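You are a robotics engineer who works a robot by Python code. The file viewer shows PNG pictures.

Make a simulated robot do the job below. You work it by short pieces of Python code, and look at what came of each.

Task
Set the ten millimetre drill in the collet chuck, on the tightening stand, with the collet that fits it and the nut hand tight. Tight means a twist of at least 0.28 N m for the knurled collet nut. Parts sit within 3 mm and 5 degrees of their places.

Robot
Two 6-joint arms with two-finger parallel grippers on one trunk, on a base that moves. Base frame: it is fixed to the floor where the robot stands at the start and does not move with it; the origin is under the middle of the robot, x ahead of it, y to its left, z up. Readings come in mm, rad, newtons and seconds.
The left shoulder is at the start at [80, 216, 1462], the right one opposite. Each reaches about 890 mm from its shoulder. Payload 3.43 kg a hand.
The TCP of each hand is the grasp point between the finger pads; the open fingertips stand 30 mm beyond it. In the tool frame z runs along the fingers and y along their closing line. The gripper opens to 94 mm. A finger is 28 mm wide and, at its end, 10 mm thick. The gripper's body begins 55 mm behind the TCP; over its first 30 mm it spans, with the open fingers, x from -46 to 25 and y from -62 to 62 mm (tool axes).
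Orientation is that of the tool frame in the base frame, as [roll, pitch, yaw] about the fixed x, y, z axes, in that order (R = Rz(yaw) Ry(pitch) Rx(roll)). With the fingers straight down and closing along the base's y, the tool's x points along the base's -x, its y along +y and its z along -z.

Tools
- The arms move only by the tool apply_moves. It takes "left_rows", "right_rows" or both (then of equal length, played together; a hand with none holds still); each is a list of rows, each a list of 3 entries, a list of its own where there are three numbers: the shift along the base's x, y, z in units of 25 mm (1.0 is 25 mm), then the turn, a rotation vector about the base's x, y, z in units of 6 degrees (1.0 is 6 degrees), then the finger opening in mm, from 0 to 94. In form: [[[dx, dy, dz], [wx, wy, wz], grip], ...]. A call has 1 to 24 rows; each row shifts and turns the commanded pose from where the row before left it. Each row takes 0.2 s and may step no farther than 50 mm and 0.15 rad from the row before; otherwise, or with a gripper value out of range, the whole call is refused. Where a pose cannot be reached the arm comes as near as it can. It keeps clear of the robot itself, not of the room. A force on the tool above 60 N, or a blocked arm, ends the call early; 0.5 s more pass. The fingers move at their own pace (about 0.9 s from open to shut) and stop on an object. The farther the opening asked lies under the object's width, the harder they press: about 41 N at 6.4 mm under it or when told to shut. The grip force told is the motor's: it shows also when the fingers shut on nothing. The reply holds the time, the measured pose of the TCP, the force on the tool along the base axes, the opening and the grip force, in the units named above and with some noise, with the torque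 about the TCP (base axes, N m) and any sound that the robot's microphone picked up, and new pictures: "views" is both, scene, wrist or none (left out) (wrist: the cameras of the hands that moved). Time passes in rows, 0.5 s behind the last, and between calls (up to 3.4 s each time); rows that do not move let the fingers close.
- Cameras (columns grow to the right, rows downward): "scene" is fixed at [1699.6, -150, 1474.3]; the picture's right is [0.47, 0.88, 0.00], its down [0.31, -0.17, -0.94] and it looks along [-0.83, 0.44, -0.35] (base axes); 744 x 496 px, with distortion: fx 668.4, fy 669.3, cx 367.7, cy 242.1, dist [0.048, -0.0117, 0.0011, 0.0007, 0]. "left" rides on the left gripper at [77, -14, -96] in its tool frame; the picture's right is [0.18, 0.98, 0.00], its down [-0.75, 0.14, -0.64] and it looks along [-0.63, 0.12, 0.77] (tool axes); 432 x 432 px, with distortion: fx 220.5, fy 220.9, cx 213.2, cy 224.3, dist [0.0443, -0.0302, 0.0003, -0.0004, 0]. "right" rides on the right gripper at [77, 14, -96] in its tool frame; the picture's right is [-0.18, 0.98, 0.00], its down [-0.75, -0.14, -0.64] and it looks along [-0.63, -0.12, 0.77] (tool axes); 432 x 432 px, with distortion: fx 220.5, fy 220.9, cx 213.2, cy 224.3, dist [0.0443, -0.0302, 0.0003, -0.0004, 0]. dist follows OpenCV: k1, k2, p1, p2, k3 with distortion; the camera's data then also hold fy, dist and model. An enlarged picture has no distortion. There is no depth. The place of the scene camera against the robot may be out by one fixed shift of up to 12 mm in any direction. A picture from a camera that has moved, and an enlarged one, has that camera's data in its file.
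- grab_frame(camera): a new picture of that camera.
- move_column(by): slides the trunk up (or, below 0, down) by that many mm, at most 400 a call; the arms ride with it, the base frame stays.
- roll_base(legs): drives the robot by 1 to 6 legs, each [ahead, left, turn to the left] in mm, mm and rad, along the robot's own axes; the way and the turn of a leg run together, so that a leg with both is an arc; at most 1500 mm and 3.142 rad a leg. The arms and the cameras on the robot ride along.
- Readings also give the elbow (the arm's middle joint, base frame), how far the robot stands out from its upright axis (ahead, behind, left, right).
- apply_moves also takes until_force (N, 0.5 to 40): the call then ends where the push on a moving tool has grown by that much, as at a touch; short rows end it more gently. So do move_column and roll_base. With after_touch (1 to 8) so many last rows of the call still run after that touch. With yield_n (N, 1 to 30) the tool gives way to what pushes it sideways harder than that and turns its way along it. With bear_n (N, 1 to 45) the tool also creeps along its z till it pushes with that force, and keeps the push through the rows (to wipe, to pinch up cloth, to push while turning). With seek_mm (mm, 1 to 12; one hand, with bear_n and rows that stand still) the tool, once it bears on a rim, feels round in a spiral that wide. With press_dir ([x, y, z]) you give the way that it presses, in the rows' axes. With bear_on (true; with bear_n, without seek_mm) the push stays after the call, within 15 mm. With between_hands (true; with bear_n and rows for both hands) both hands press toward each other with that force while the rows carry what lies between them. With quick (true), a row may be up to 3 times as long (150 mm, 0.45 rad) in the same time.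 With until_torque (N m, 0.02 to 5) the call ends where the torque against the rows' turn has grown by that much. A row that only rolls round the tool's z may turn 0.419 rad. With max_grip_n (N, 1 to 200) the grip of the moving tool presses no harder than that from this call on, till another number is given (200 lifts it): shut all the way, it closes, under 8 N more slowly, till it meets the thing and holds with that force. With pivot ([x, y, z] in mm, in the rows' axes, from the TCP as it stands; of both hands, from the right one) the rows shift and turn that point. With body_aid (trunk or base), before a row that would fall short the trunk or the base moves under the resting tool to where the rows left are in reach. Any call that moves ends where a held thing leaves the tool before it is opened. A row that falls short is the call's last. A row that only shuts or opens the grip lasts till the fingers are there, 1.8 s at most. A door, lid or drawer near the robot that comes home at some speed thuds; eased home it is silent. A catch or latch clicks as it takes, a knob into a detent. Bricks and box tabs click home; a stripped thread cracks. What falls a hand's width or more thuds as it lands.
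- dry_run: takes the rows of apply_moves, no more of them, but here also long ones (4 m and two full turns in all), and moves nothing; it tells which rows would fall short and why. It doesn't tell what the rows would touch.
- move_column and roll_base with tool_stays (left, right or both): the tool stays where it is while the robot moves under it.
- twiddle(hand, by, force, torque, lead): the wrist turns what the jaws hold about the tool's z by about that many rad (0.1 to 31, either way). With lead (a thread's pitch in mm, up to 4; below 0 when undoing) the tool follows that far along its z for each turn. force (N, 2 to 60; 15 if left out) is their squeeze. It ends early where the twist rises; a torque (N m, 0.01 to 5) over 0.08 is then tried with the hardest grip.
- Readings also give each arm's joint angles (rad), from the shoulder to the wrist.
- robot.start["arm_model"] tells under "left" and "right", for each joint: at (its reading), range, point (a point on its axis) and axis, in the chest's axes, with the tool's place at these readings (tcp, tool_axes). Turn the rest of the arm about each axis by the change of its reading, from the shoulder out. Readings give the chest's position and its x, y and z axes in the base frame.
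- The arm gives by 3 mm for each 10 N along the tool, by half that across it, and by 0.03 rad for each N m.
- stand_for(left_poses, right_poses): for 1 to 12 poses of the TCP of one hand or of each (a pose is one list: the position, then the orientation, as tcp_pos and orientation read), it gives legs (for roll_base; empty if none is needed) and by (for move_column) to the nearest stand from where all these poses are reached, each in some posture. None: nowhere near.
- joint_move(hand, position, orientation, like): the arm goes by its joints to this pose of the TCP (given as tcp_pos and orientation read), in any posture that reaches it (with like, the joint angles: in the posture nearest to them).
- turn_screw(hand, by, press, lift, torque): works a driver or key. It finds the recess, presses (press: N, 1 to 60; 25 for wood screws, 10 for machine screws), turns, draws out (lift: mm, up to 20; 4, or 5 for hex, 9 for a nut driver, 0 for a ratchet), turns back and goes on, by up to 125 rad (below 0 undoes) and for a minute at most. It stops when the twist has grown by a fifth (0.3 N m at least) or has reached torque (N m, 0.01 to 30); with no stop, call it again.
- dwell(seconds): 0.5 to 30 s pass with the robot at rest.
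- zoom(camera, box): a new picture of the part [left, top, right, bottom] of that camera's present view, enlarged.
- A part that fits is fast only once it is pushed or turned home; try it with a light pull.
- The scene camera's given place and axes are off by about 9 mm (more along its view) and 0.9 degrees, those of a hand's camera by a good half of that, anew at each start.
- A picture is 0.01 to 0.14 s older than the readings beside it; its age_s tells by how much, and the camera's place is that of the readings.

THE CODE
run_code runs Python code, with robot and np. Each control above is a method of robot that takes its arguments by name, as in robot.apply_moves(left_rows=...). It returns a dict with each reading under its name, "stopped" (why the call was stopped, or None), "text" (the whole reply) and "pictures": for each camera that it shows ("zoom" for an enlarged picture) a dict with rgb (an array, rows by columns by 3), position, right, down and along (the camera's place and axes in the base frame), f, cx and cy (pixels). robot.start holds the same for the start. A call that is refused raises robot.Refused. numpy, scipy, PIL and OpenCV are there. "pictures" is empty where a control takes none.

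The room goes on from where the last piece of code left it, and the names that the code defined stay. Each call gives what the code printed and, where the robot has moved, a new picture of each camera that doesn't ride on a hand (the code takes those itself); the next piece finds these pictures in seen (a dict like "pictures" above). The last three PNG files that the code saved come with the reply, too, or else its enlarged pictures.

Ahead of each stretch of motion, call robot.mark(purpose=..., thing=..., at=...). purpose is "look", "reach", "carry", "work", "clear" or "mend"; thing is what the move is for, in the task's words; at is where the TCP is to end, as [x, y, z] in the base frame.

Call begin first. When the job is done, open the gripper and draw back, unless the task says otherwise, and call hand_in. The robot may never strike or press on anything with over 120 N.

Request:
begin()

```text
The code runs in /workdir/runs/start0.
time: 0.0
left_tcp_pos: [371.8, 445.5, 1000.2]
left_orientation: [3.141, 0.0, -3.141]
left_wrist_force: [0.1, -0.6, 0.3]
left_moment: [0.01, -0.02, 0.02]
left_grip_width: 93.7
left_finger_force: 0.1
left_joint angles: [0.665, 0.082, 0.0, 1.925, 0.0, -2.007, -0.665]
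left_elbow: [131.8, 259.0, 1103.0]
right_tcp_pos: [528.6, 54.8, 999.8]
right_orientation: [3.141, 0.0, 3.141]
right_wrist_force: [-0.1, 0.4, 0.4]
right_moment: [0.03, 0.0, 0.02]
right_grip_width: 94.1
right_finger_force: 0.0
right_joint angles: [-0.541, 0.501, 0.0, 1.321, 0.0, -1.82, 0.541]
right_elbow: [258.4, -109.8, 1161.5]
trunk travel left (down, up): [-794.0, 46.0]
robot x, y, heading: [1.8, -1.3, -0.001]
stands out: [581.0, 332.0, 506.0, 311.0]
chest position: [0.8, -1.2, 1461.9]
chest axes: [[1.0, 0.0, -0.0002], [0.0, 1.0, -0.0001], [0.0002, 0.0001, 1.0]]
at 0 s; pictures: scene
```

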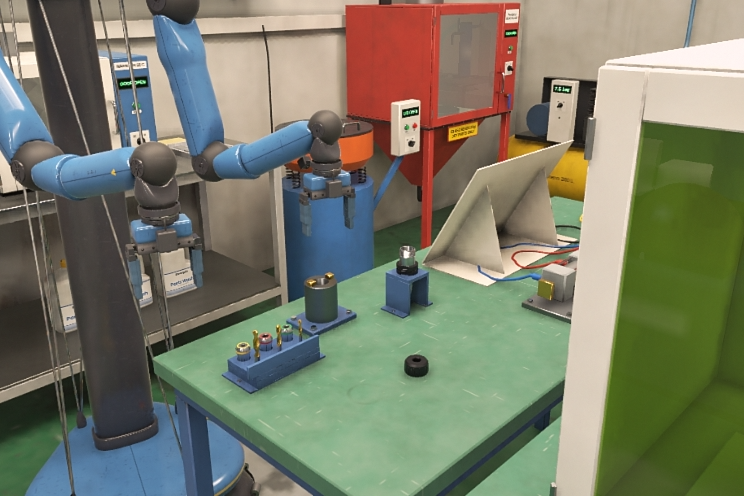

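```python
from PIL import Image
def sv(p,name,scale=1):
    im=Image.fromarray(np.asarray(p['rgb']).astype(np.uint8))
    if scale!=1: im=im.resize((int(im.width*scale),int(im.height*scale)),Image.LANCZOS)
    im.save(name)
def info(p): print({k:(np.round(v,4).tolist() if not isinstance(v,str) else v) for k,v in p.items() if k!='rgb'}, p['rgb'].shape)
print(robot.start.keys())
info(robot.start['pictures']['scene'])
print(robot.start['arm_model'])
z1=robot.zoom(camera='scene',box=[215,300,335,400])['pictures']['zoom']; info(z1); sv(z1,'z1.png')
z2=robot.zoom(camera='scene',box=[280,235,450,345])['pictures']['zoom']; info(z2); sv(z2,'z2.png')
z3=robot.zoom(camera='scene',box=[380,335,455,395])['pictures']['zoom']; info(z3); sv(z3,'z3.png')
```

```text
dict_keys(['stopped', 'text', 'time', 'left_tcp_pos', 'left_orientation', 'left_wrist_force', 'left_moment', 'left_grip_width', 'left_finger_force', 'left_joint angles', 'left_elbow', 'right_tcp_pos', 'right_orientation', 'right_wrist_force', 'right_moment', 'right_grip_width', 'right_finger_force', 'right_joint angles', 'right_elbow', 'trunk travel left (down, up)', 'robot x, y, heading', 'stands out', 'chest position', 'chest axes', 'pictures', 'arm_model'])
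{'position': [1699.6, -150.0, 1474.3], 'right': [0.4697, 0.8828, 0.0], 'down': [0.3107, -0.1653, -0.936], 'along': [-0.8264, 0.4396, -0.3519], 'f': 668.4, 'cx': 367.7, 'cy': 242.1, 'fy': 669.3, 'dist': [0.048, -0.0117, 0.0011, 0.0007, 0.0], 'model': 'radial', 'age_s': 0.103} (496, 744, 3)
{'left': {'at': [0.66427, 0.08221, 0.0, 1.92562, -0.00052, -2.00748, -0.66514], 'range': [[-1.8675, 1.8675], [-1.15192, 2.16421], [0.0, 0.0], [0.03491, 2.56563], [-2.86234, 2.86234], [-2.00713, 2.00713], [-3.00197, 3.00197]], 'point': [[79.7, 215.5, 102.1], [79.7, 215.5, 0.2], [86.8, 221.0, -108.1], [132.3, 256.6, -357.9], [217.1, 323.0, -348.4], [371.1, 443.6, -257.0], [371.1, 443.7, -327.0]], 'axis': [[-0.0002, -0.0001, 1.0], [0.6165, -0.7874, 0.0], [0.0, 0.0, 0.0], [0.6165, -0.7874, 0.0], [-0.7133, -0.5585, -0.4235], [0.6166, -0.7873, -0.0004], [-0.0002, -0.0007, 1.0]], 'slides': [False, False, False, False, False, False, False], 'tcp': [371.2, 443.8, -462.0], 'tool_axes': [[-1.0, 0.0007, -0.0002], [0.0007, 1.0, 0.0007], [0.0002, 0.0007, -1.0]]}, 'right': {'at': [-0.5414, 0.50073, 0.0, 1.32034, 0.0, -1.82108, 0.5414], 'range': [[-1.8675, 1.8675], [-1.15192, 2.16421], [0.0, 0.0], [0.03491, 2.56563], [-2.86234, 2.86234], [-2.00713, 2.00713], [-3.00197, 3.00197]], 'point': [[79.7, -215.8, 102.1], [79.7, -215.8, 0.2], [124.4, -188.9, -95.2], [256.7, -109.4, -299.9], [348.9, -53.9, -310.6], [528.2, 53.9, -257.1], [528.2, 53.9, -327.1]], 'axis': [[0.0002, 0.0001, -1.0], [0.5154, -0.857, 0.0], [0.0, 0.0, 0.0], [0.5154, -0.857, 0.0], [0.8302, 0.4993, 0.2479], [0.5153, -0.857, 0.0001], [0.0002, 0.0, -1.0]], 'slides': [False, False, False, False, False, False, False], 'tcp': [528.2, 53.9, -462.1], 'tool_axes': [[-1.0, 0.0, -0.0002], [0.0, 1.0, 0.0], [0.0002, 0.0, -1.0]]}}
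{'position': [1699.6, -150.0, 1474.3], 'right': [0.4697, 0.8828, 0.0], 'down': [0.3107, -0.1653, -0.936], 'along': [-0.8264, 0.4396, -0.3519], 'f': 3360.7, 'cx': 836.7, 'cy': -290.0, 'age_s': 0.103} (500, 744, 3)
{'position': [1699.6, -150.0, 1474.3], 'right': [0.4697, 0.8828, 0.0], 'down': [0.3107, -0.1653, -0.936], 'along': [-0.8264, 0.4396, -0.3519], 'f': 2927.2, 'cx': 383.8, 'cy': 41.0, 'age_s': 0.103} (500, 744, 3)
{'position': [1699.6, -150.0, 1474.3], 'right': [0.4697, 0.8828, 0.0], 'down': [0.3107, -0.1653, -0.936], 'along': [-0.8264, 0.4396, -0.3519], 'f': 5602.5, 'cx': -44.4, 'cy': -775.7, 'age_s': 0.103} (500, 744, 3)
at 0 s; pictures: z1.png, z2.png, z3.png
```

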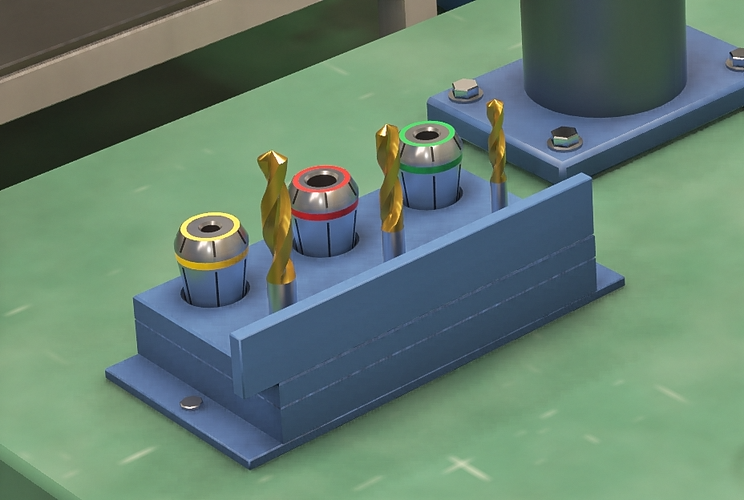

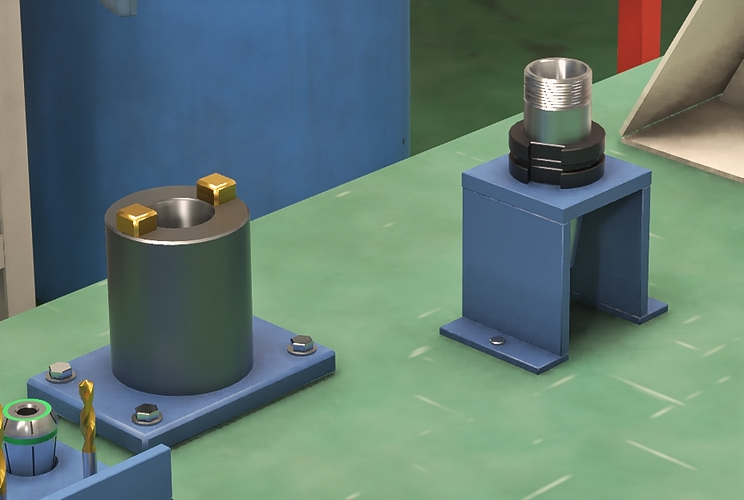

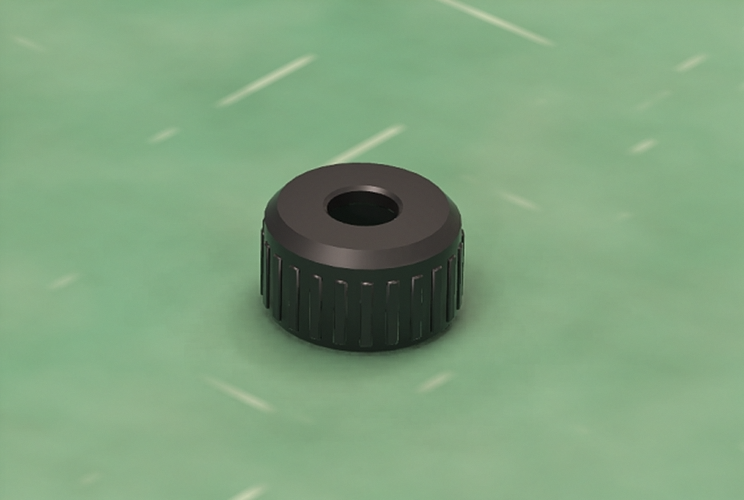

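```python
L0=robot.grab_frame(camera='left')['pictures']['left']; info(L0); sv(L0,'l.png',2)
R0=robot.grab_frame(camera='right')['pictures']['right']; info(R0); sv(R0,'r.png',2)
S0=robot.grab_frame(camera='scene')['pictures']['scene']; sv(S0,'s.png',2)
```

```text
{'position': [295.5, 429.6, 1096.4], 'right': [-0.1831, 0.9831, 0.0007], 'down': [0.7546, 0.1402, 0.641], 'along': [0.6302, 0.1178, -0.7675], 'f': 220.5, 'cx': 213.2, 'cy': 224.3, 'fy': 220.9, 'dist': [0.0443, -0.0302, 0.0003, -0.0004, 0.0], 'model': 'radial', 'age_s': 0.023} (432, 432, 3)
{'position': [452.0, 69.2, 1094.9], 'right': [0.1837, 0.983, -0.0007], 'down': [0.7534, -0.1403, 0.6424], 'along': [0.6314, -0.1185, -0.7664], 'f': 220.5, 'cx': 213.2, 'cy': 224.3, 'fy': 220.9, 'dist': [0.0443, -0.0302, 0.0003, -0.0004, 0.0], 'model': 'radial', 'age_s': 0.054} (432, 432, 3)
at 0 s; pictures: l.png, r.png, s.png
```

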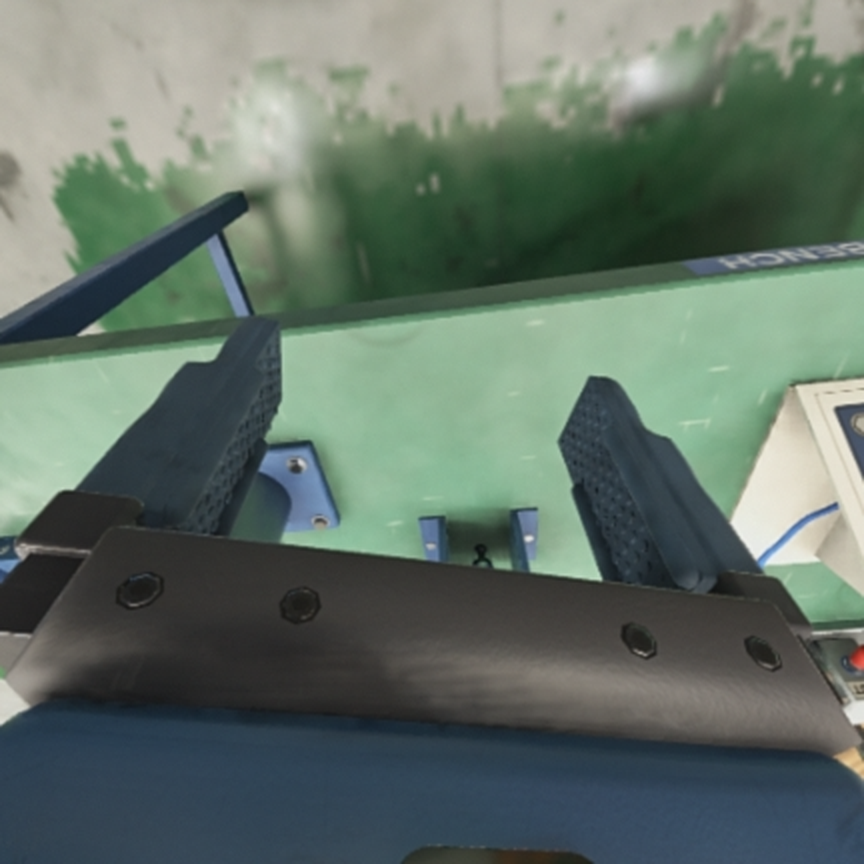

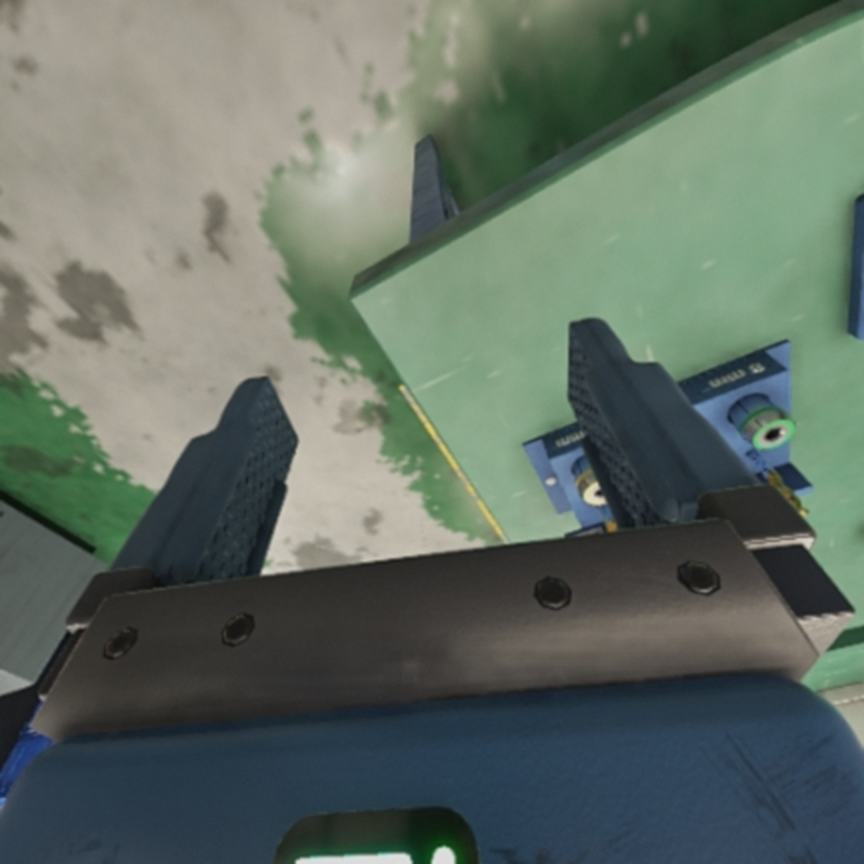

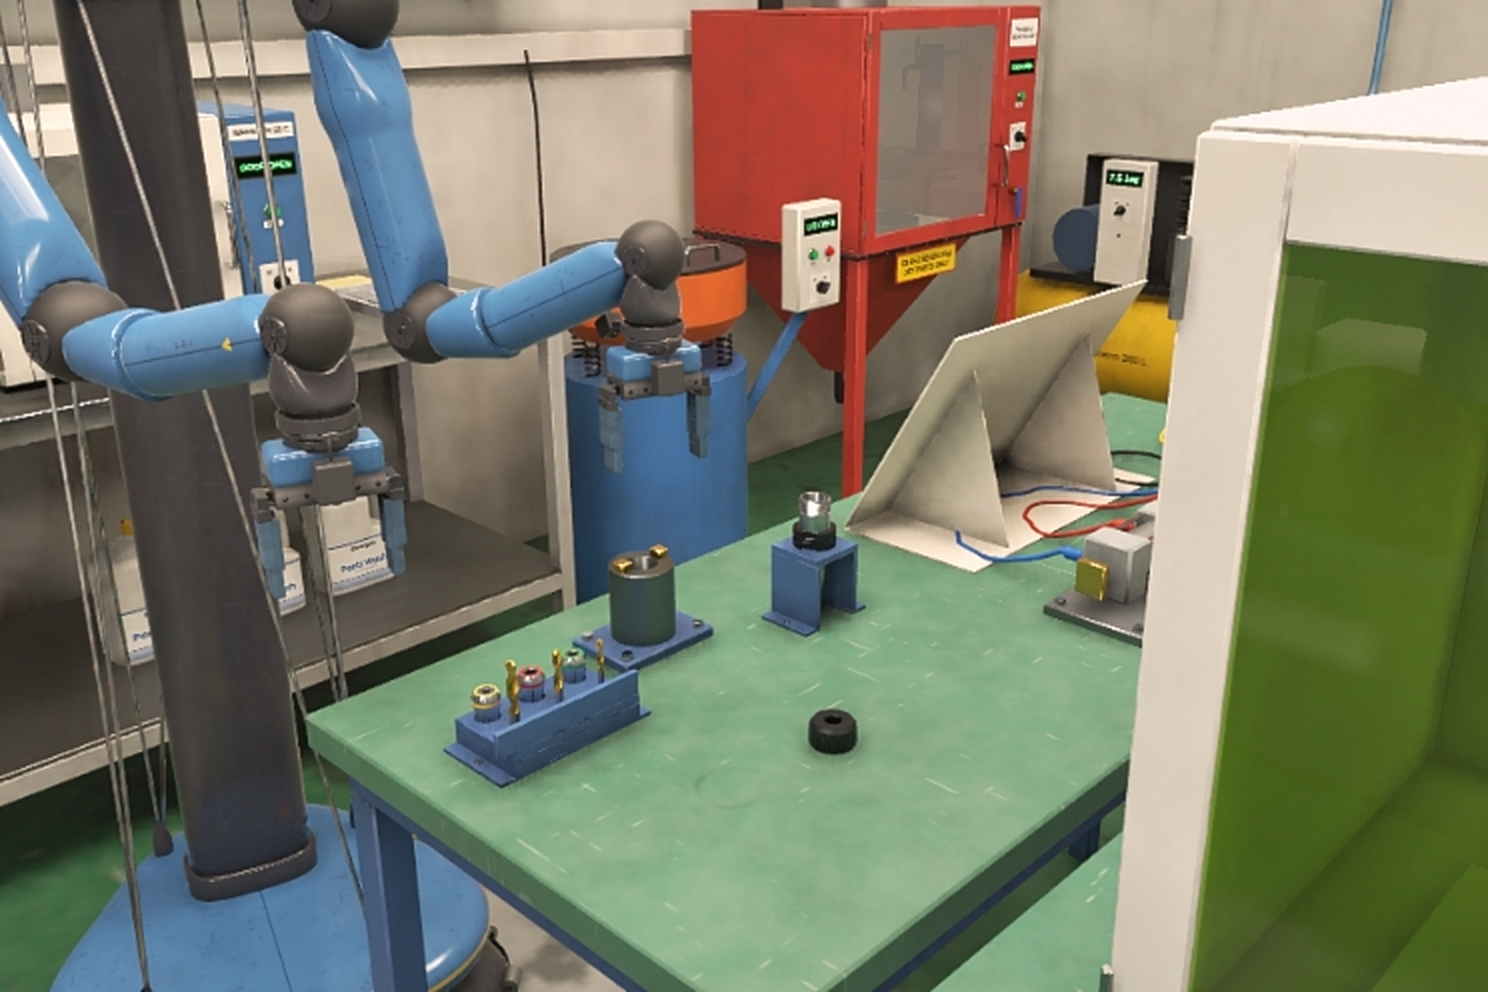

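```python
zr=robot.zoom(camera='right',box=[250,140,420,290])['pictures']['zoom']; info(zr); sv(zr,'z1.png',2)
zl=robot.zoom(camera='left',box=[110,190,290,310])['pictures']['zoom']; info(zl); sv(zl,'z2.png',2)
zl2=robot.zoom(camera='left',box=[340,160,432,330])['pictures']['zoom']; info(zl2); sv(zl2,'z3.png',2)
```

```text
{'position': [452.0, 69.2, 1094.9], 'right': [0.1837, 0.983, -0.0007], 'down': [0.7534, -0.1403, 0.6424], 'along': [0.6314, -0.1185, -0.7664], 'f': 568.1, 'cx': -94.2, 'cy': 239.6, 'age_s': 0.054} (432, 432, 3)
{'position': [295.5, 429.6, 1096.4], 'right': [-0.1831, 0.9831, 0.0007], 'down': [0.7546, 0.1402, 0.641], 'along': [0.6302, 0.1178, -0.7675], 'f': 533.2, 'cx': 247.1, 'cy': 154.4, 'age_s': 0.023} (432, 432, 3)
{'position': [295.5, 429.6, 1096.4], 'right': [-0.1831, 0.9831, 0.0007], 'down': [0.7546, 0.1402, 0.641], 'along': [0.6302, 0.1178, -0.7675], 'f': 567.5, 'cx': -183.0, 'cy': 163.1, 'age_s': 0.023} (432, 432, 3)
at 0 s; pictures: z1.png, z2.png, z3.png
```

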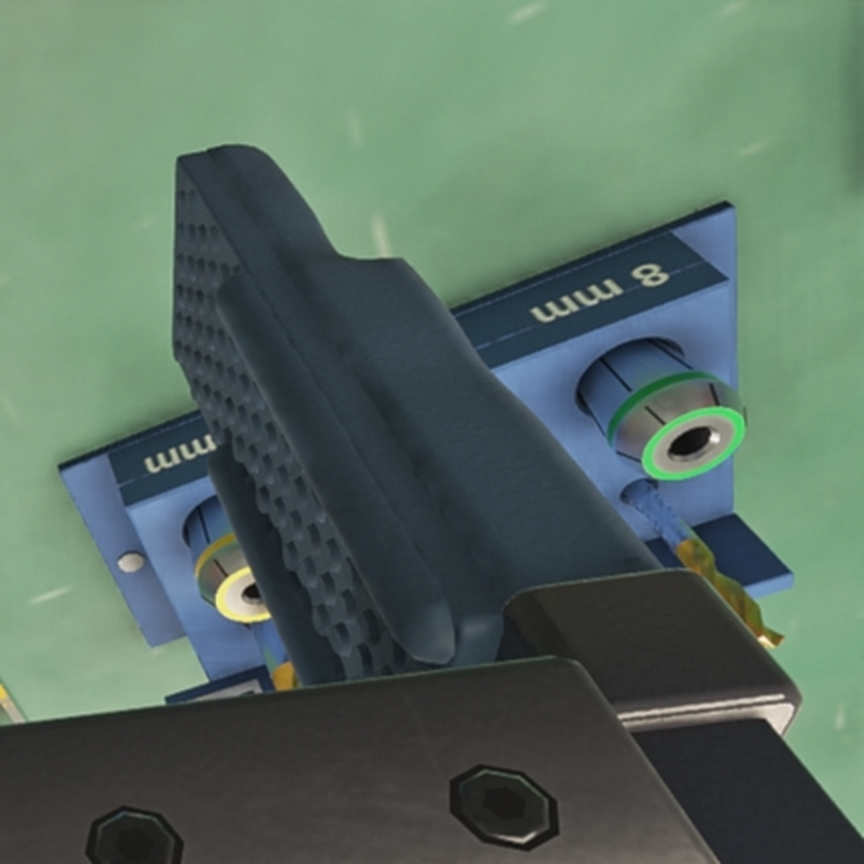

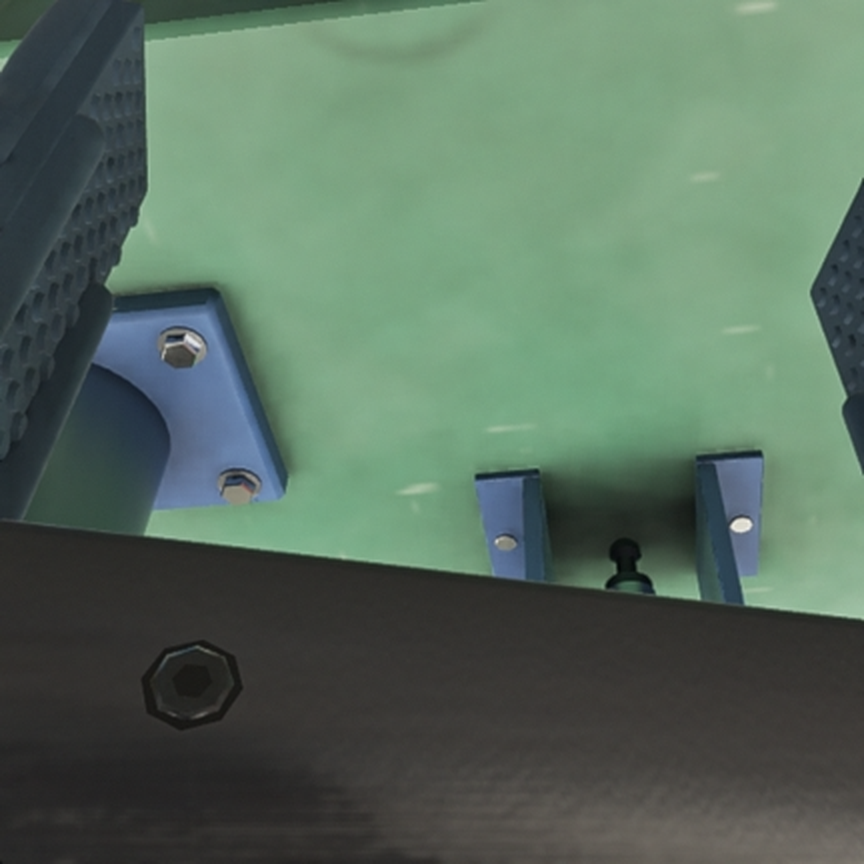

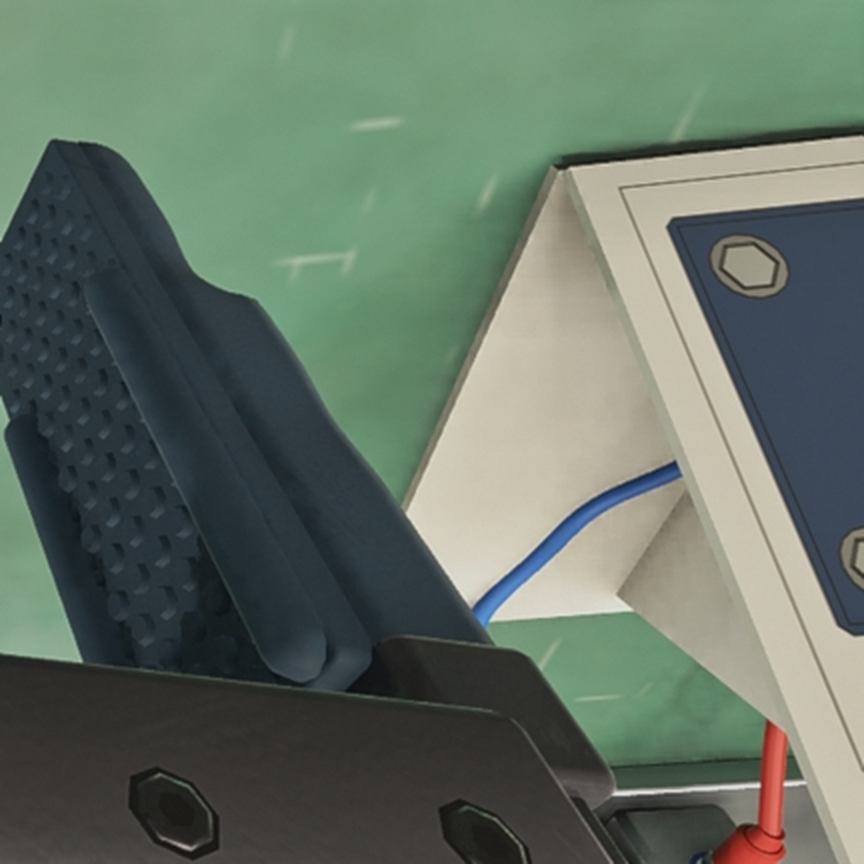

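```python
import cv2
from scipy.spatial.transform import Rotation as Rot
def ray(p,u,v):
    f=p['f']; fy=p.get('fy',f)
    if 'dist' in p:
        K=np.array([[f,0,p['cx']],[0,fy,p['cy']],[0,0,1.]])
        x,y=cv2.undistortPoints(np.array([[[u,v]]],float),K,np.array(p['dist'],float))[0,0]
    else:
        x,y=(u-p['cx'])/f,(v-p['cy'])/fy
    d=np.array(p['right'])*x+np.array(p['down'])*y+np.array(p['along'])
    return np.array(p['position'],float),d/np.linalg.norm(d)
def proj(p,P):
    P=np.atleast_2d(np.array(P,float))-np.array(p['position'])
    x=P@np.array(p['right']);y=P@np.array(p['down']);z=P@np.array(p['along'])
    x=x/z;y=y/z
    if 'dist' in p:
        k1,k2,p1,p2,k3=p['dist']; r2=x*x+y*y; k=1+k1*r2+k2*r2*r2+k3*r2**3
        x,y=x*k+2*p1*x*y+p2*(r2+2*x*x), y*k+p1*(r2+2*y*y)+2*p2*x*y
    return np.c_[p['f']*x+p['cx'],p.get('fy',p['f'])*y+p['cy']]
def tri(rays):
    A=np.zeros((3,3));b=np.zeros(3)
    for o,d in rays:
        M=np.eye(3)-np.outer(d,d);A+=M;b+=M@o
    P=np.linalg.solve(A,b)
    return P,[round(float(np.linalg.norm(np.cross(P-o,d))),2) for o,d in rays]
def onz(p,u,v,z):
    o,d=ray(p,u,v); return o+d*(z-o[2])/d[2]
np.set_printoptions(precision=2,suppress=True)
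print('green top',tri([ray(z1,427,133),ray(zr,694/2,442/2)]))
print('rack rivet',tri([ray(z1,191,402),ray(zr,131/2,561/2)]))
print('rack corner',tri([ray(z1,106,370),ray(zr,59/2,468/2)]))
print('holder rivet',tri([ray(z2,497,340),ray(zl,506/2,542/2)]))
print('stand bolt',tri([ray(z2,301,340),ray(zl,238/2,490/2)]))
print('holder corner',tri([ray(z2,440,327),ray(zl,475/2,480/2)]))
print('table corner',tri([ray(S0,153,359),ray(R0,351/2,297/2)]))
a=robot.zoom(camera='scene',box=[380,238,436,282])['pictures']['zoom']; sv(a,'z1.png',2); zch=a
a=robot.zoom(camera='scene',box=[296,266,346,300])['pictures']['zoom']; sv(a,'z2.png',2); zst=a
a=robot.zoom(camera='scene',box=[228,315,310,370])['pictures']['zoom']; sv(a,'z3.png',2); zra=a
for a in (zch,zst,zra): info(a)
```

```text
green top (array([647.28, 238.07, 889.32]), [0.45, 0.45])
rack rivet (array([710.87, 122.31, 842.46]), [1.32, 1.32])
rack corner (array([672.  , 103.07, 839.44]), [1.84, 1.84])
holder rivet (array([610.18, 491.98, 846.83]), [1.04, 1.04])
stand bolt (array([586.83, 396.46, 857.86]), [1.25, 1.25])
holder corner (array([581.43, 475.89, 844.46]), [0.19, 0.19])
table corner (array([544.33,   8.57, 831.12]), [2.98, 2.98])
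{'position': [1699.6, -150.0, 1474.3], 'right': [0.4697, 0.8828, 0.0], 'down': [0.3107, -0.1653, -0.936], 'along': [-0.8264, 0.4396, -0.3519], 'f': 7607.9, 'cx': -86.8, 'cy': 47.0, 'age_s': 0.103} (500, 744, 3)
{'position': [1699.6, -150.0, 1474.3], 'right': [0.4697, 0.8828, 0.0], 'down': [0.3107, -0.1653, -0.936], 'along': [-0.8264, 0.4396, -0.3519], 'f': 9841.2, 'cx': 1059.1, 'cy': -351.1, 'age_s': 0.103} (500, 744, 3)
{'position': [1699.6, -150.0, 1474.3], 'right': [0.4697, 0.8828, 0.0], 'down': [0.3107, -0.1653, -0.936], 'along': [-0.8264, 0.4396, -0.3519], 'f': 6077.7, 'cx': 1267.4, 'cy': -659.1, 'age_s': 0.103} (500, 744, 3)
at 0 s; pictures: z1.png, z2.png, z3.png
```

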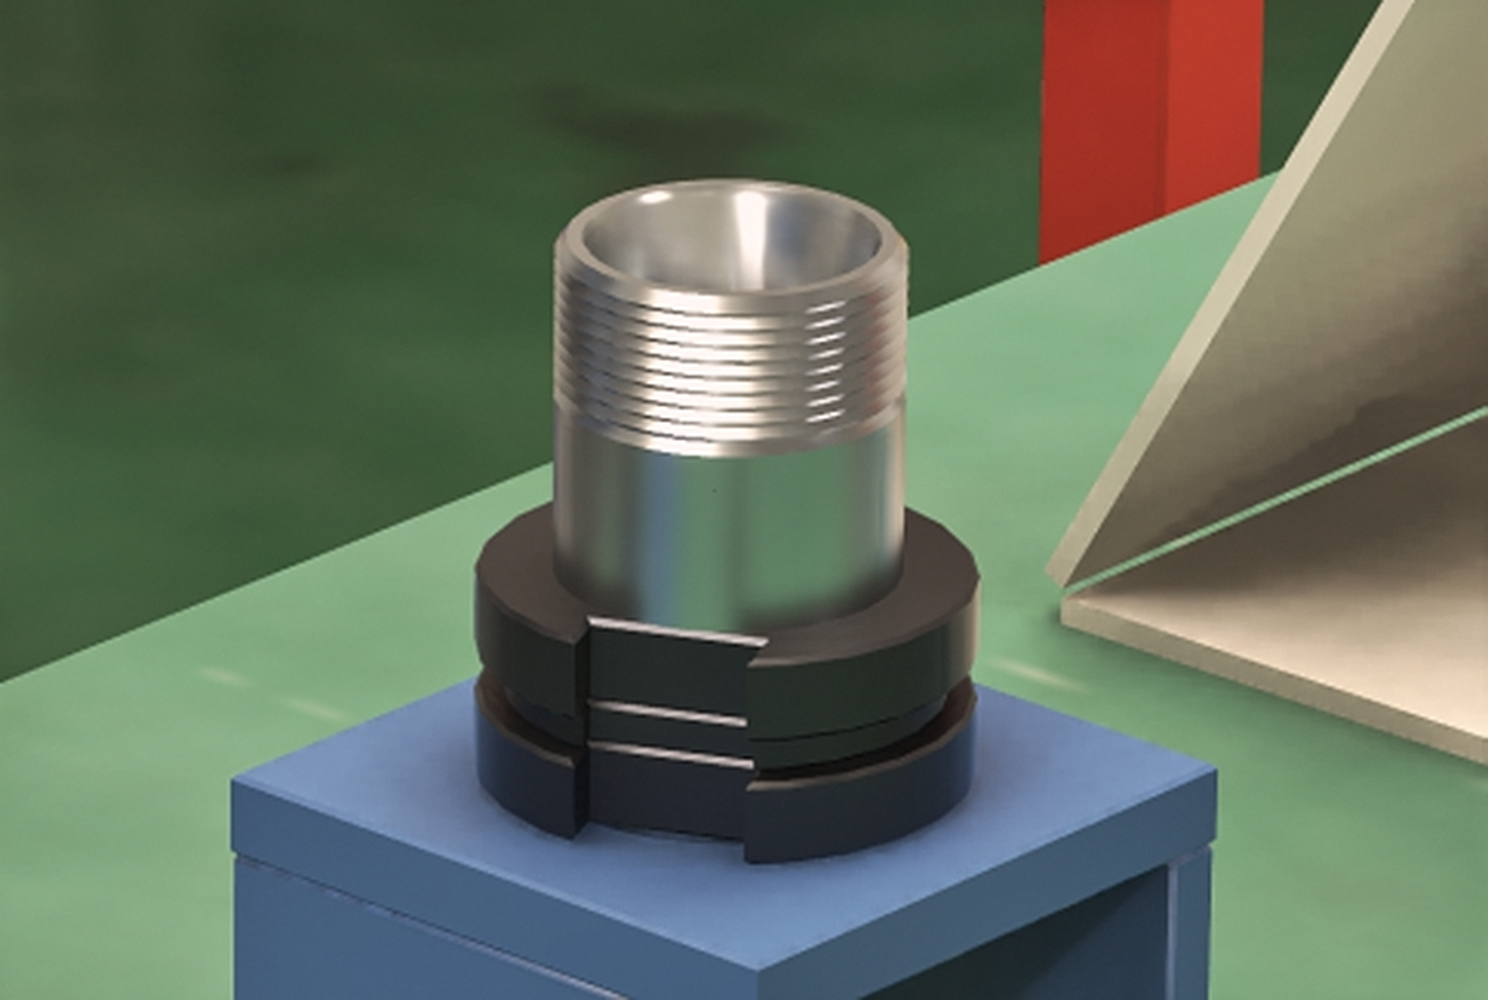

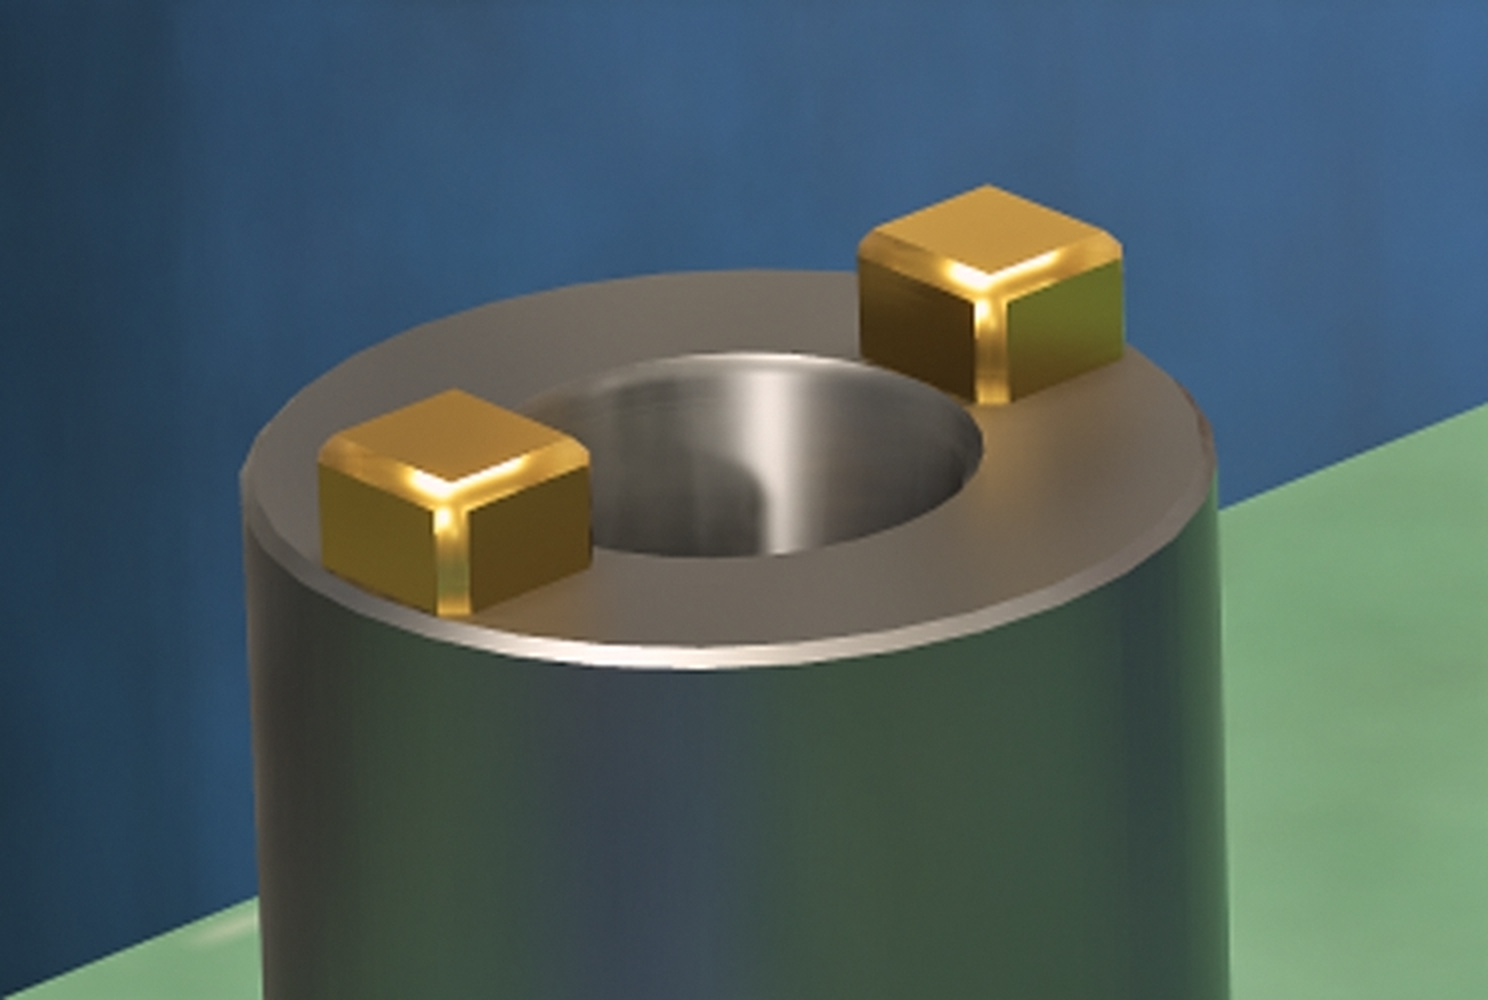

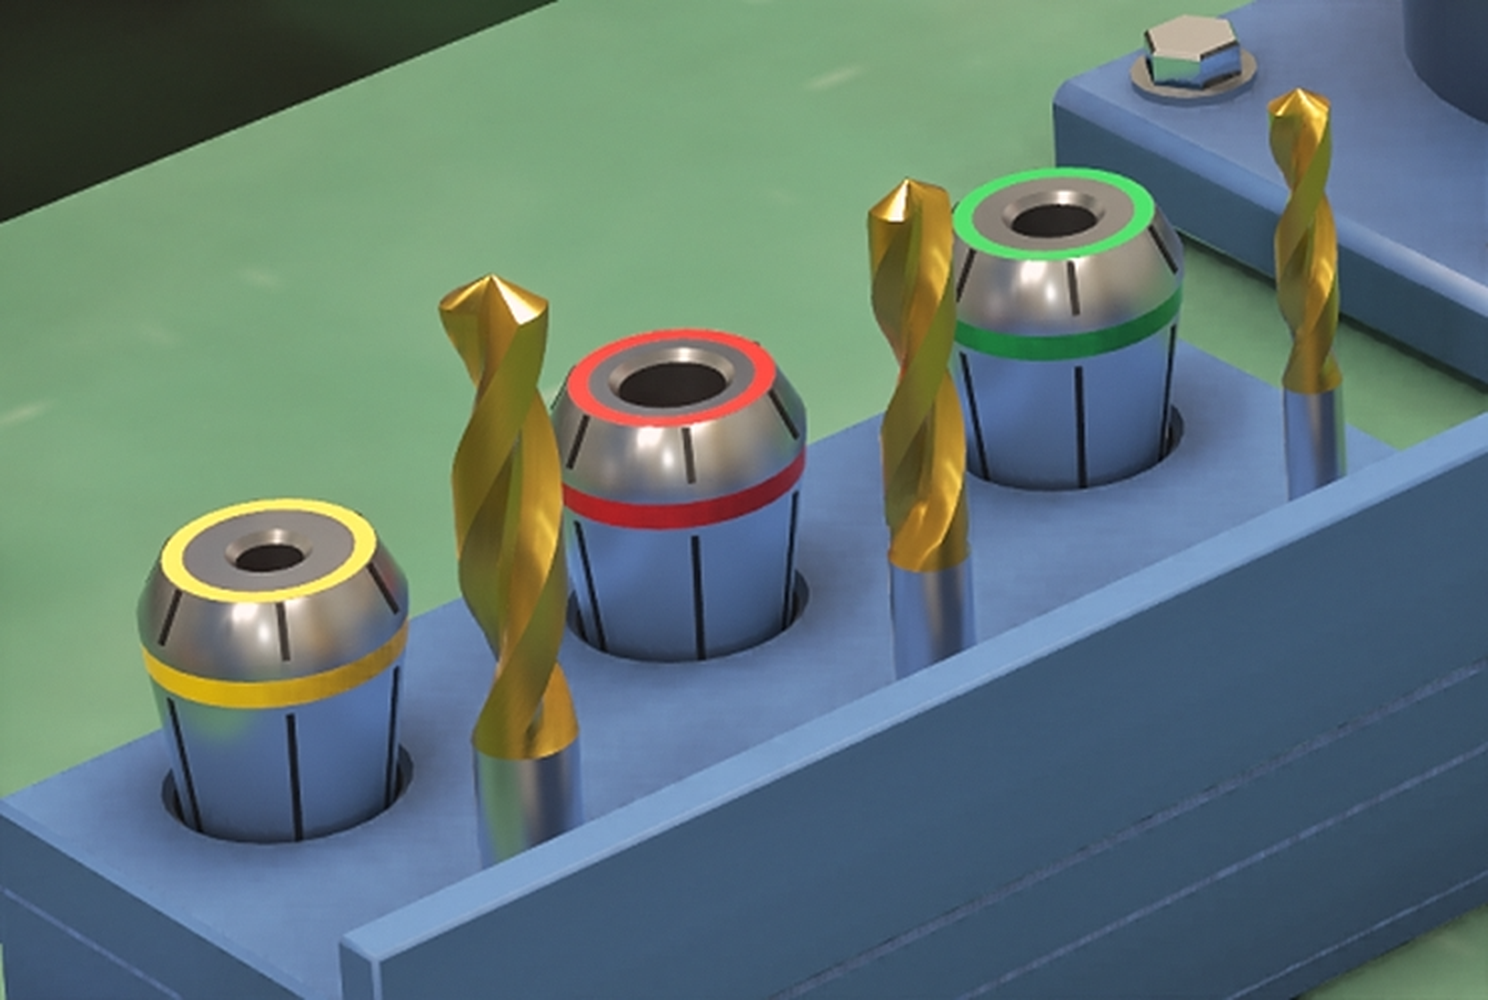

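```python
zt=838
print('nut top',onz(z3,363,204,zt+21), 'dia px 203')
Pn=onz(z3,363,204,zt+21); 
def depth(p,P): return (np.array(P)-np.array(p['position']))@np.array(p['along'])
print('nut dia',203/z3['f']*depth(z3,Pn),'hole',72/z3['f']*depth(z3,Pn))
for z in (925,930,935,940):
    P=onz(zst,729/2,455/2,z);print('stand',P,972/2/zst['f']*depth(zst,P))
for z in (965,970,975,980):
    P=onz(zch,731/2,240/2,z);print('chuck',P,354/2/zch['f']*depth(zch,P))
print('red',onz(zra,672/2,377/2,889),'yellow',onz(zra,269/2,550/2,889),'green',onz(zra,1053/2,214/2,889))
a=robot.zoom(camera='scene',box=[110,200,220,310])['pictures']['zoom']; sv(a,'z1.png',2); zgr=a
a=robot.zoom(camera='scene',box=[285,160,370,245])['pictures']['zoom']; sv(a,'z2.png',2); zgl=a
a=robot.zoom(camera='scene',box=[0,330,300,496])['pictures']['zoom']; sv(a,'z3.png',2); zba=a
```

```text
nut top [818.96 416.74 859.  ] dia px 203
nut dia 43.24237191842272 hole 15.337195951361753
stand [563.98 346.17 925.  ] 66.66325915966479
stand [574.32 341.66 930.  ] 66.05645723758519
stand [584.66 337.14 935.  ] 65.4496553155056
stand [594.99 332.62 940.  ] 64.842853393426
chuck [576.94 542.22 965.  ] 32.83399515069119
chuck [587.97 535.43 970.  ] 32.511650804032136
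chuck [598.99 528.63 975.  ] 32.18930645737307
chuck [610.01 521.84 980.  ] 31.866962110714027
red [662.24 191.23 889.  ] yellow [676.95 144.73 889.  ] green [647.67 237.57 889.  ]
at 0 s; pictures: z1.png, z2.png, z3.png
```

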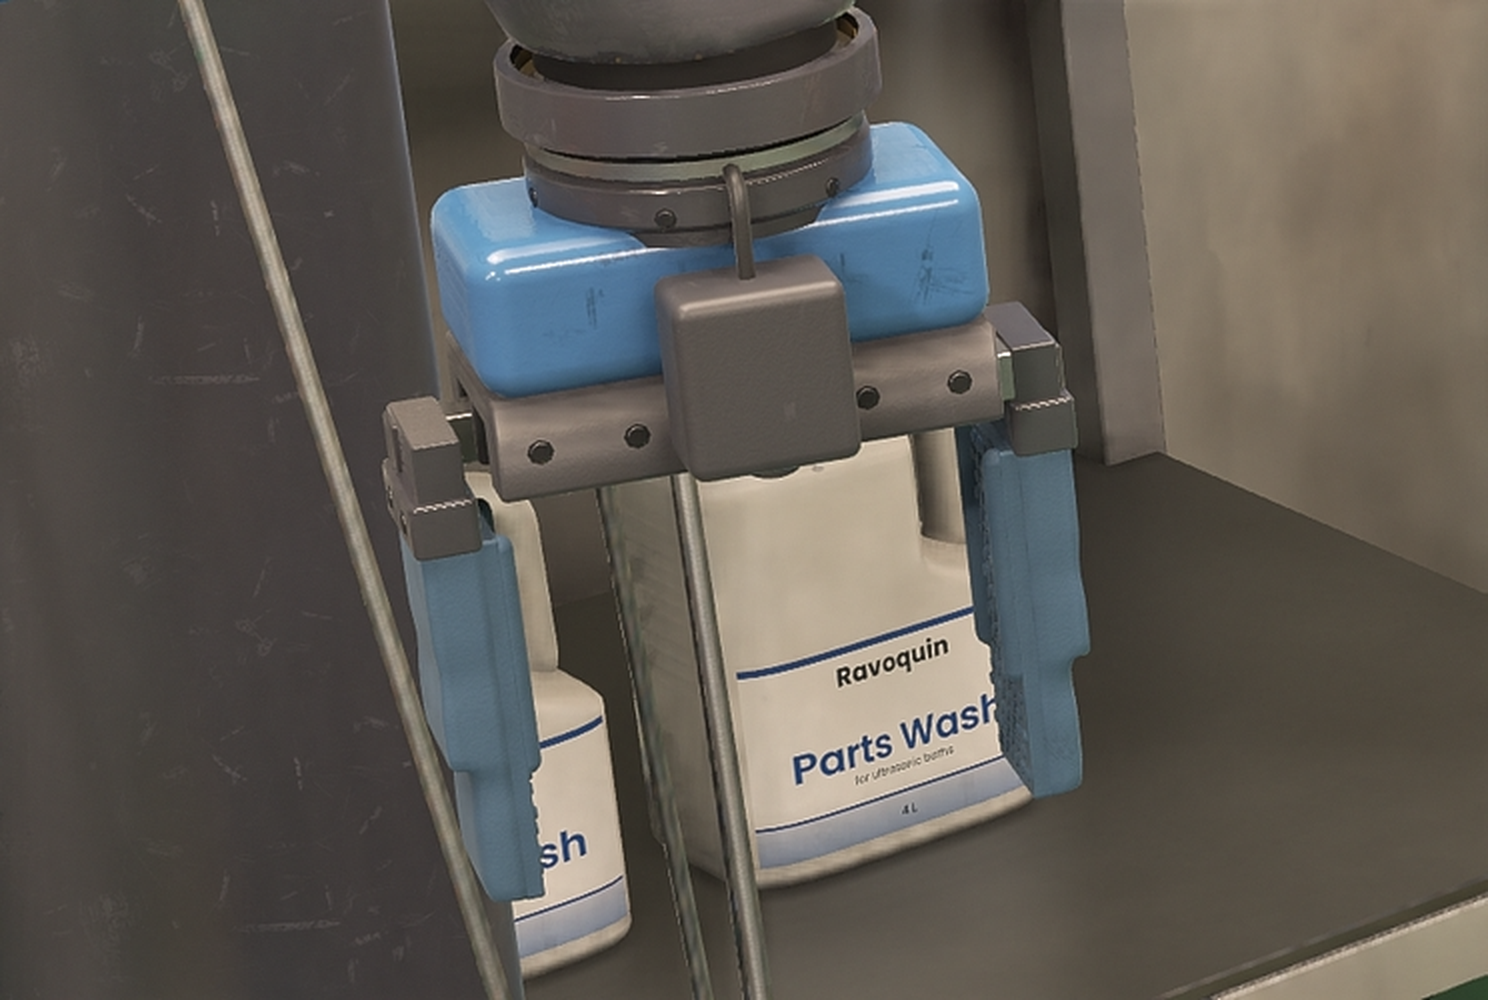

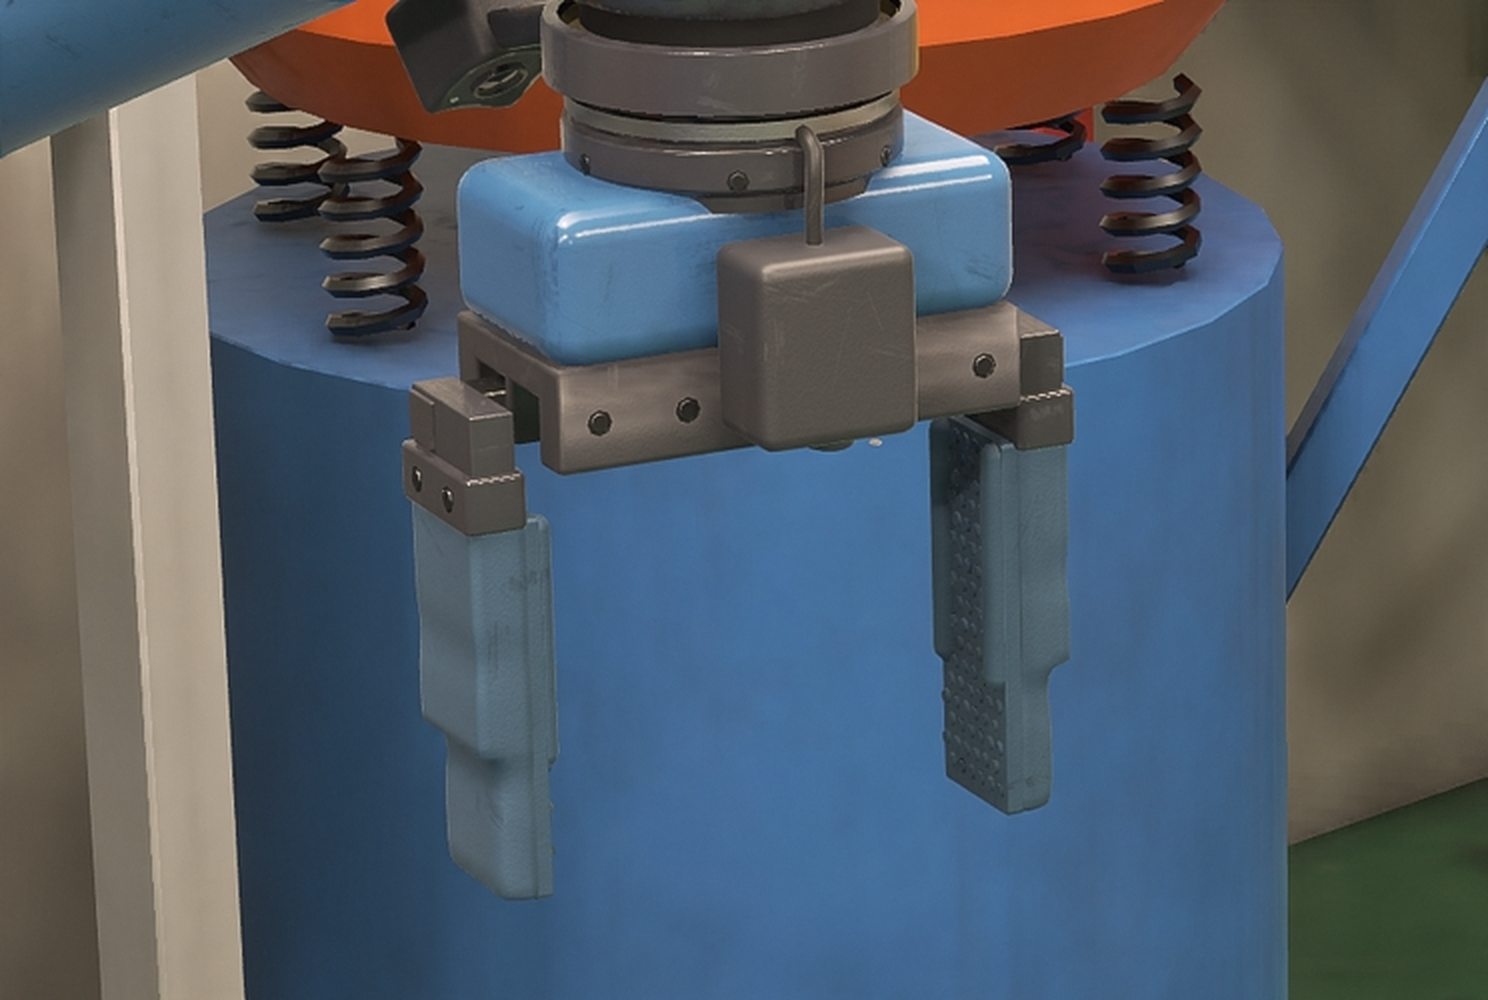

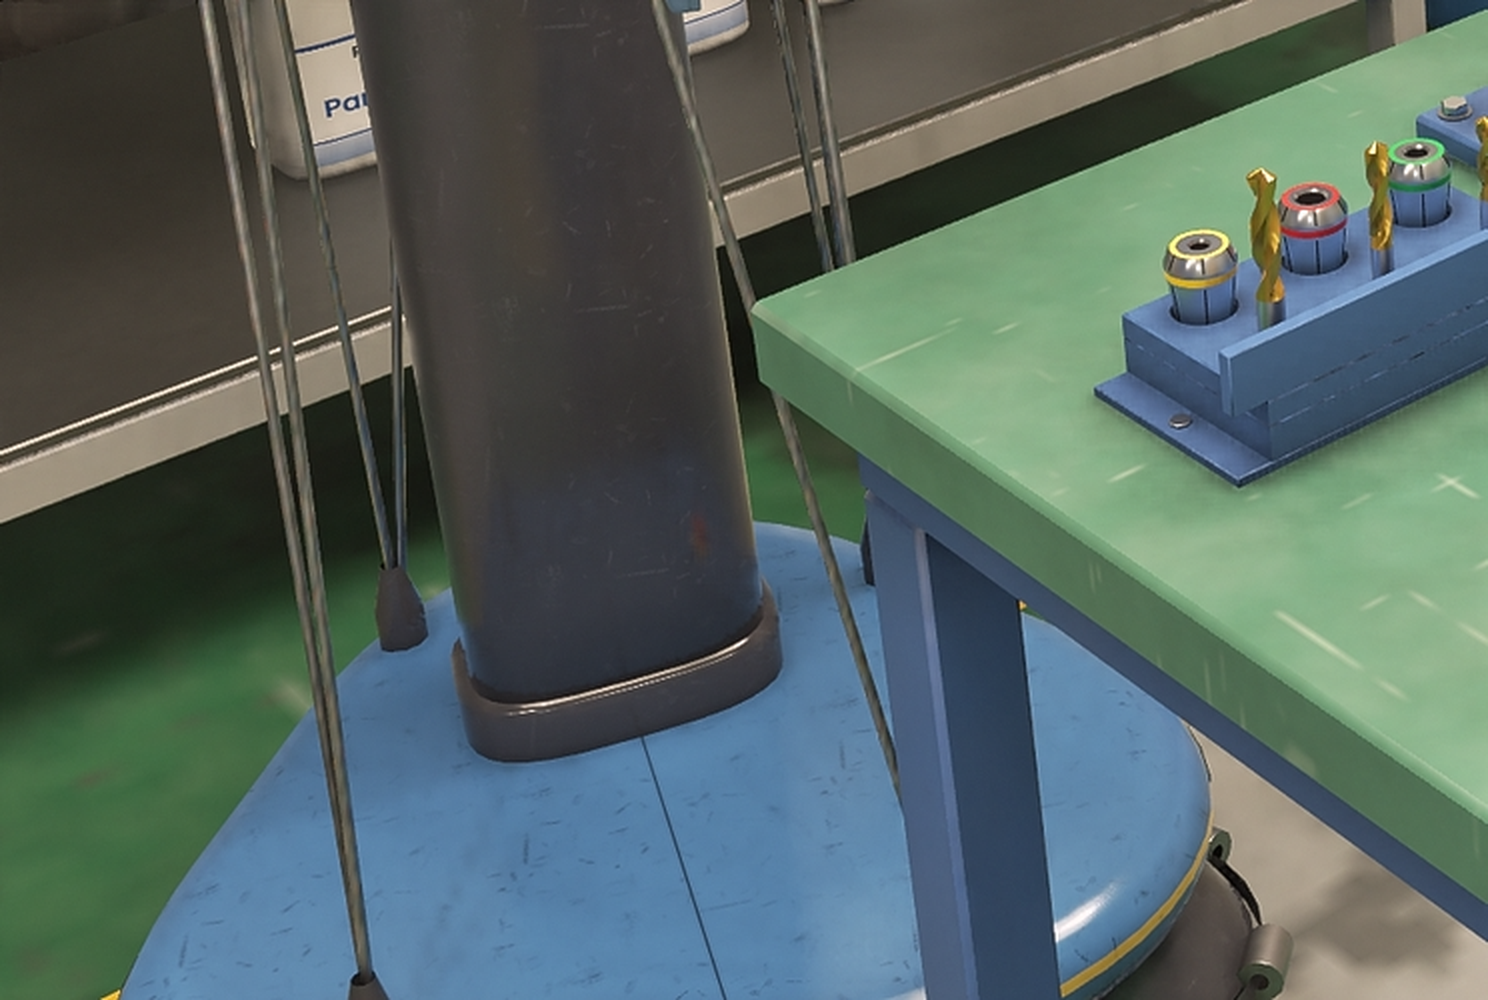

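```python
from PIL import ImageDraw
def Rof(o): return Rot.from_euler('xyz',o).as_matrix()
def overlay(p,pts,name,scale=2,cols=None,r=3):
    im=Image.fromarray(np.asarray(p['rgb']).astype(np.uint8)); im=im.resize((int(im.width*scale),int(im.height*scale)),Image.LANCZOS)
    d=ImageDraw.Draw(im)
    for i,(u,v) in enumerate(pts):
        u=(u+.5)*scale-.5;v=(v+.5)*scale-.5
        d.ellipse([u-r,v-r,u+r,v+r],outline=(cols[i] if cols else (255,0,0)))
    im.save(name)
st=robot.start
def toolpts(st,h):
    g=st[h+'_grip_width']/2
    T=np.array([[14,g,30],[-14,g,30],[14,-g,30],[-14,-g,30]])
    return T@Rof(st[h+'_orientation']).T+np.array(st[h+'_tcp_pos'])
fl=robot.zoom(camera='left',box=[60,100,400,400])['pictures']['zoom']
fr=robot.zoom(camera='right',box=[40,100,380,400])['pictures']['zoom']
overlay(fl,proj(fl,toolpts(st,'left')),'z1.png',3)
overlay(fr,proj(fr,toolpts(st,'right')),'z2.png',3)
print(proj(zgr,toolpts(st,'right'))*2, proj(zgl,toolpts(st,'left'))*2)
r=robot.grab_frame(camera='left'); print(r.keys()); print(r['text'])
info(fl);info(fr)
```

```text
[[ 976.75  684.03]
 [1011.26  732.3 ]
 [ 508.85  771.75]
 [ 535.54  823.38]] [[899.94 708.32]
 [962.29 748.79]
 [464.95 781.6 ]
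 [522.32 824.31]]
dict_keys(['stopped', 'text', 'taken', 'pictures'])
taken
{'position': [295.5, 429.6, 1096.4], 'right': [-0.1831, 0.9831, 0.0007], 'down': [0.7546, 0.1402, 0.641], 'along': [0.6302, 0.1178, -0.7675], 'f': 282.6, 'cx': 193.6, 'cy': 182.9, 'age_s': 0.023} (432, 432, 3)
{'position': [452.0, 69.2, 1094.9], 'right': [0.1837, 0.983, -0.0007], 'down': [0.7534, -0.1403, 0.6424], 'along': [0.6314, -0.1185, -0.7664], 'f': 283.0, 'cx': 219.9, 'cy': 183.3, 'age_s': 0.054} (432, 432, 3)
at 0 s; pictures: z1.png, z2.png
```

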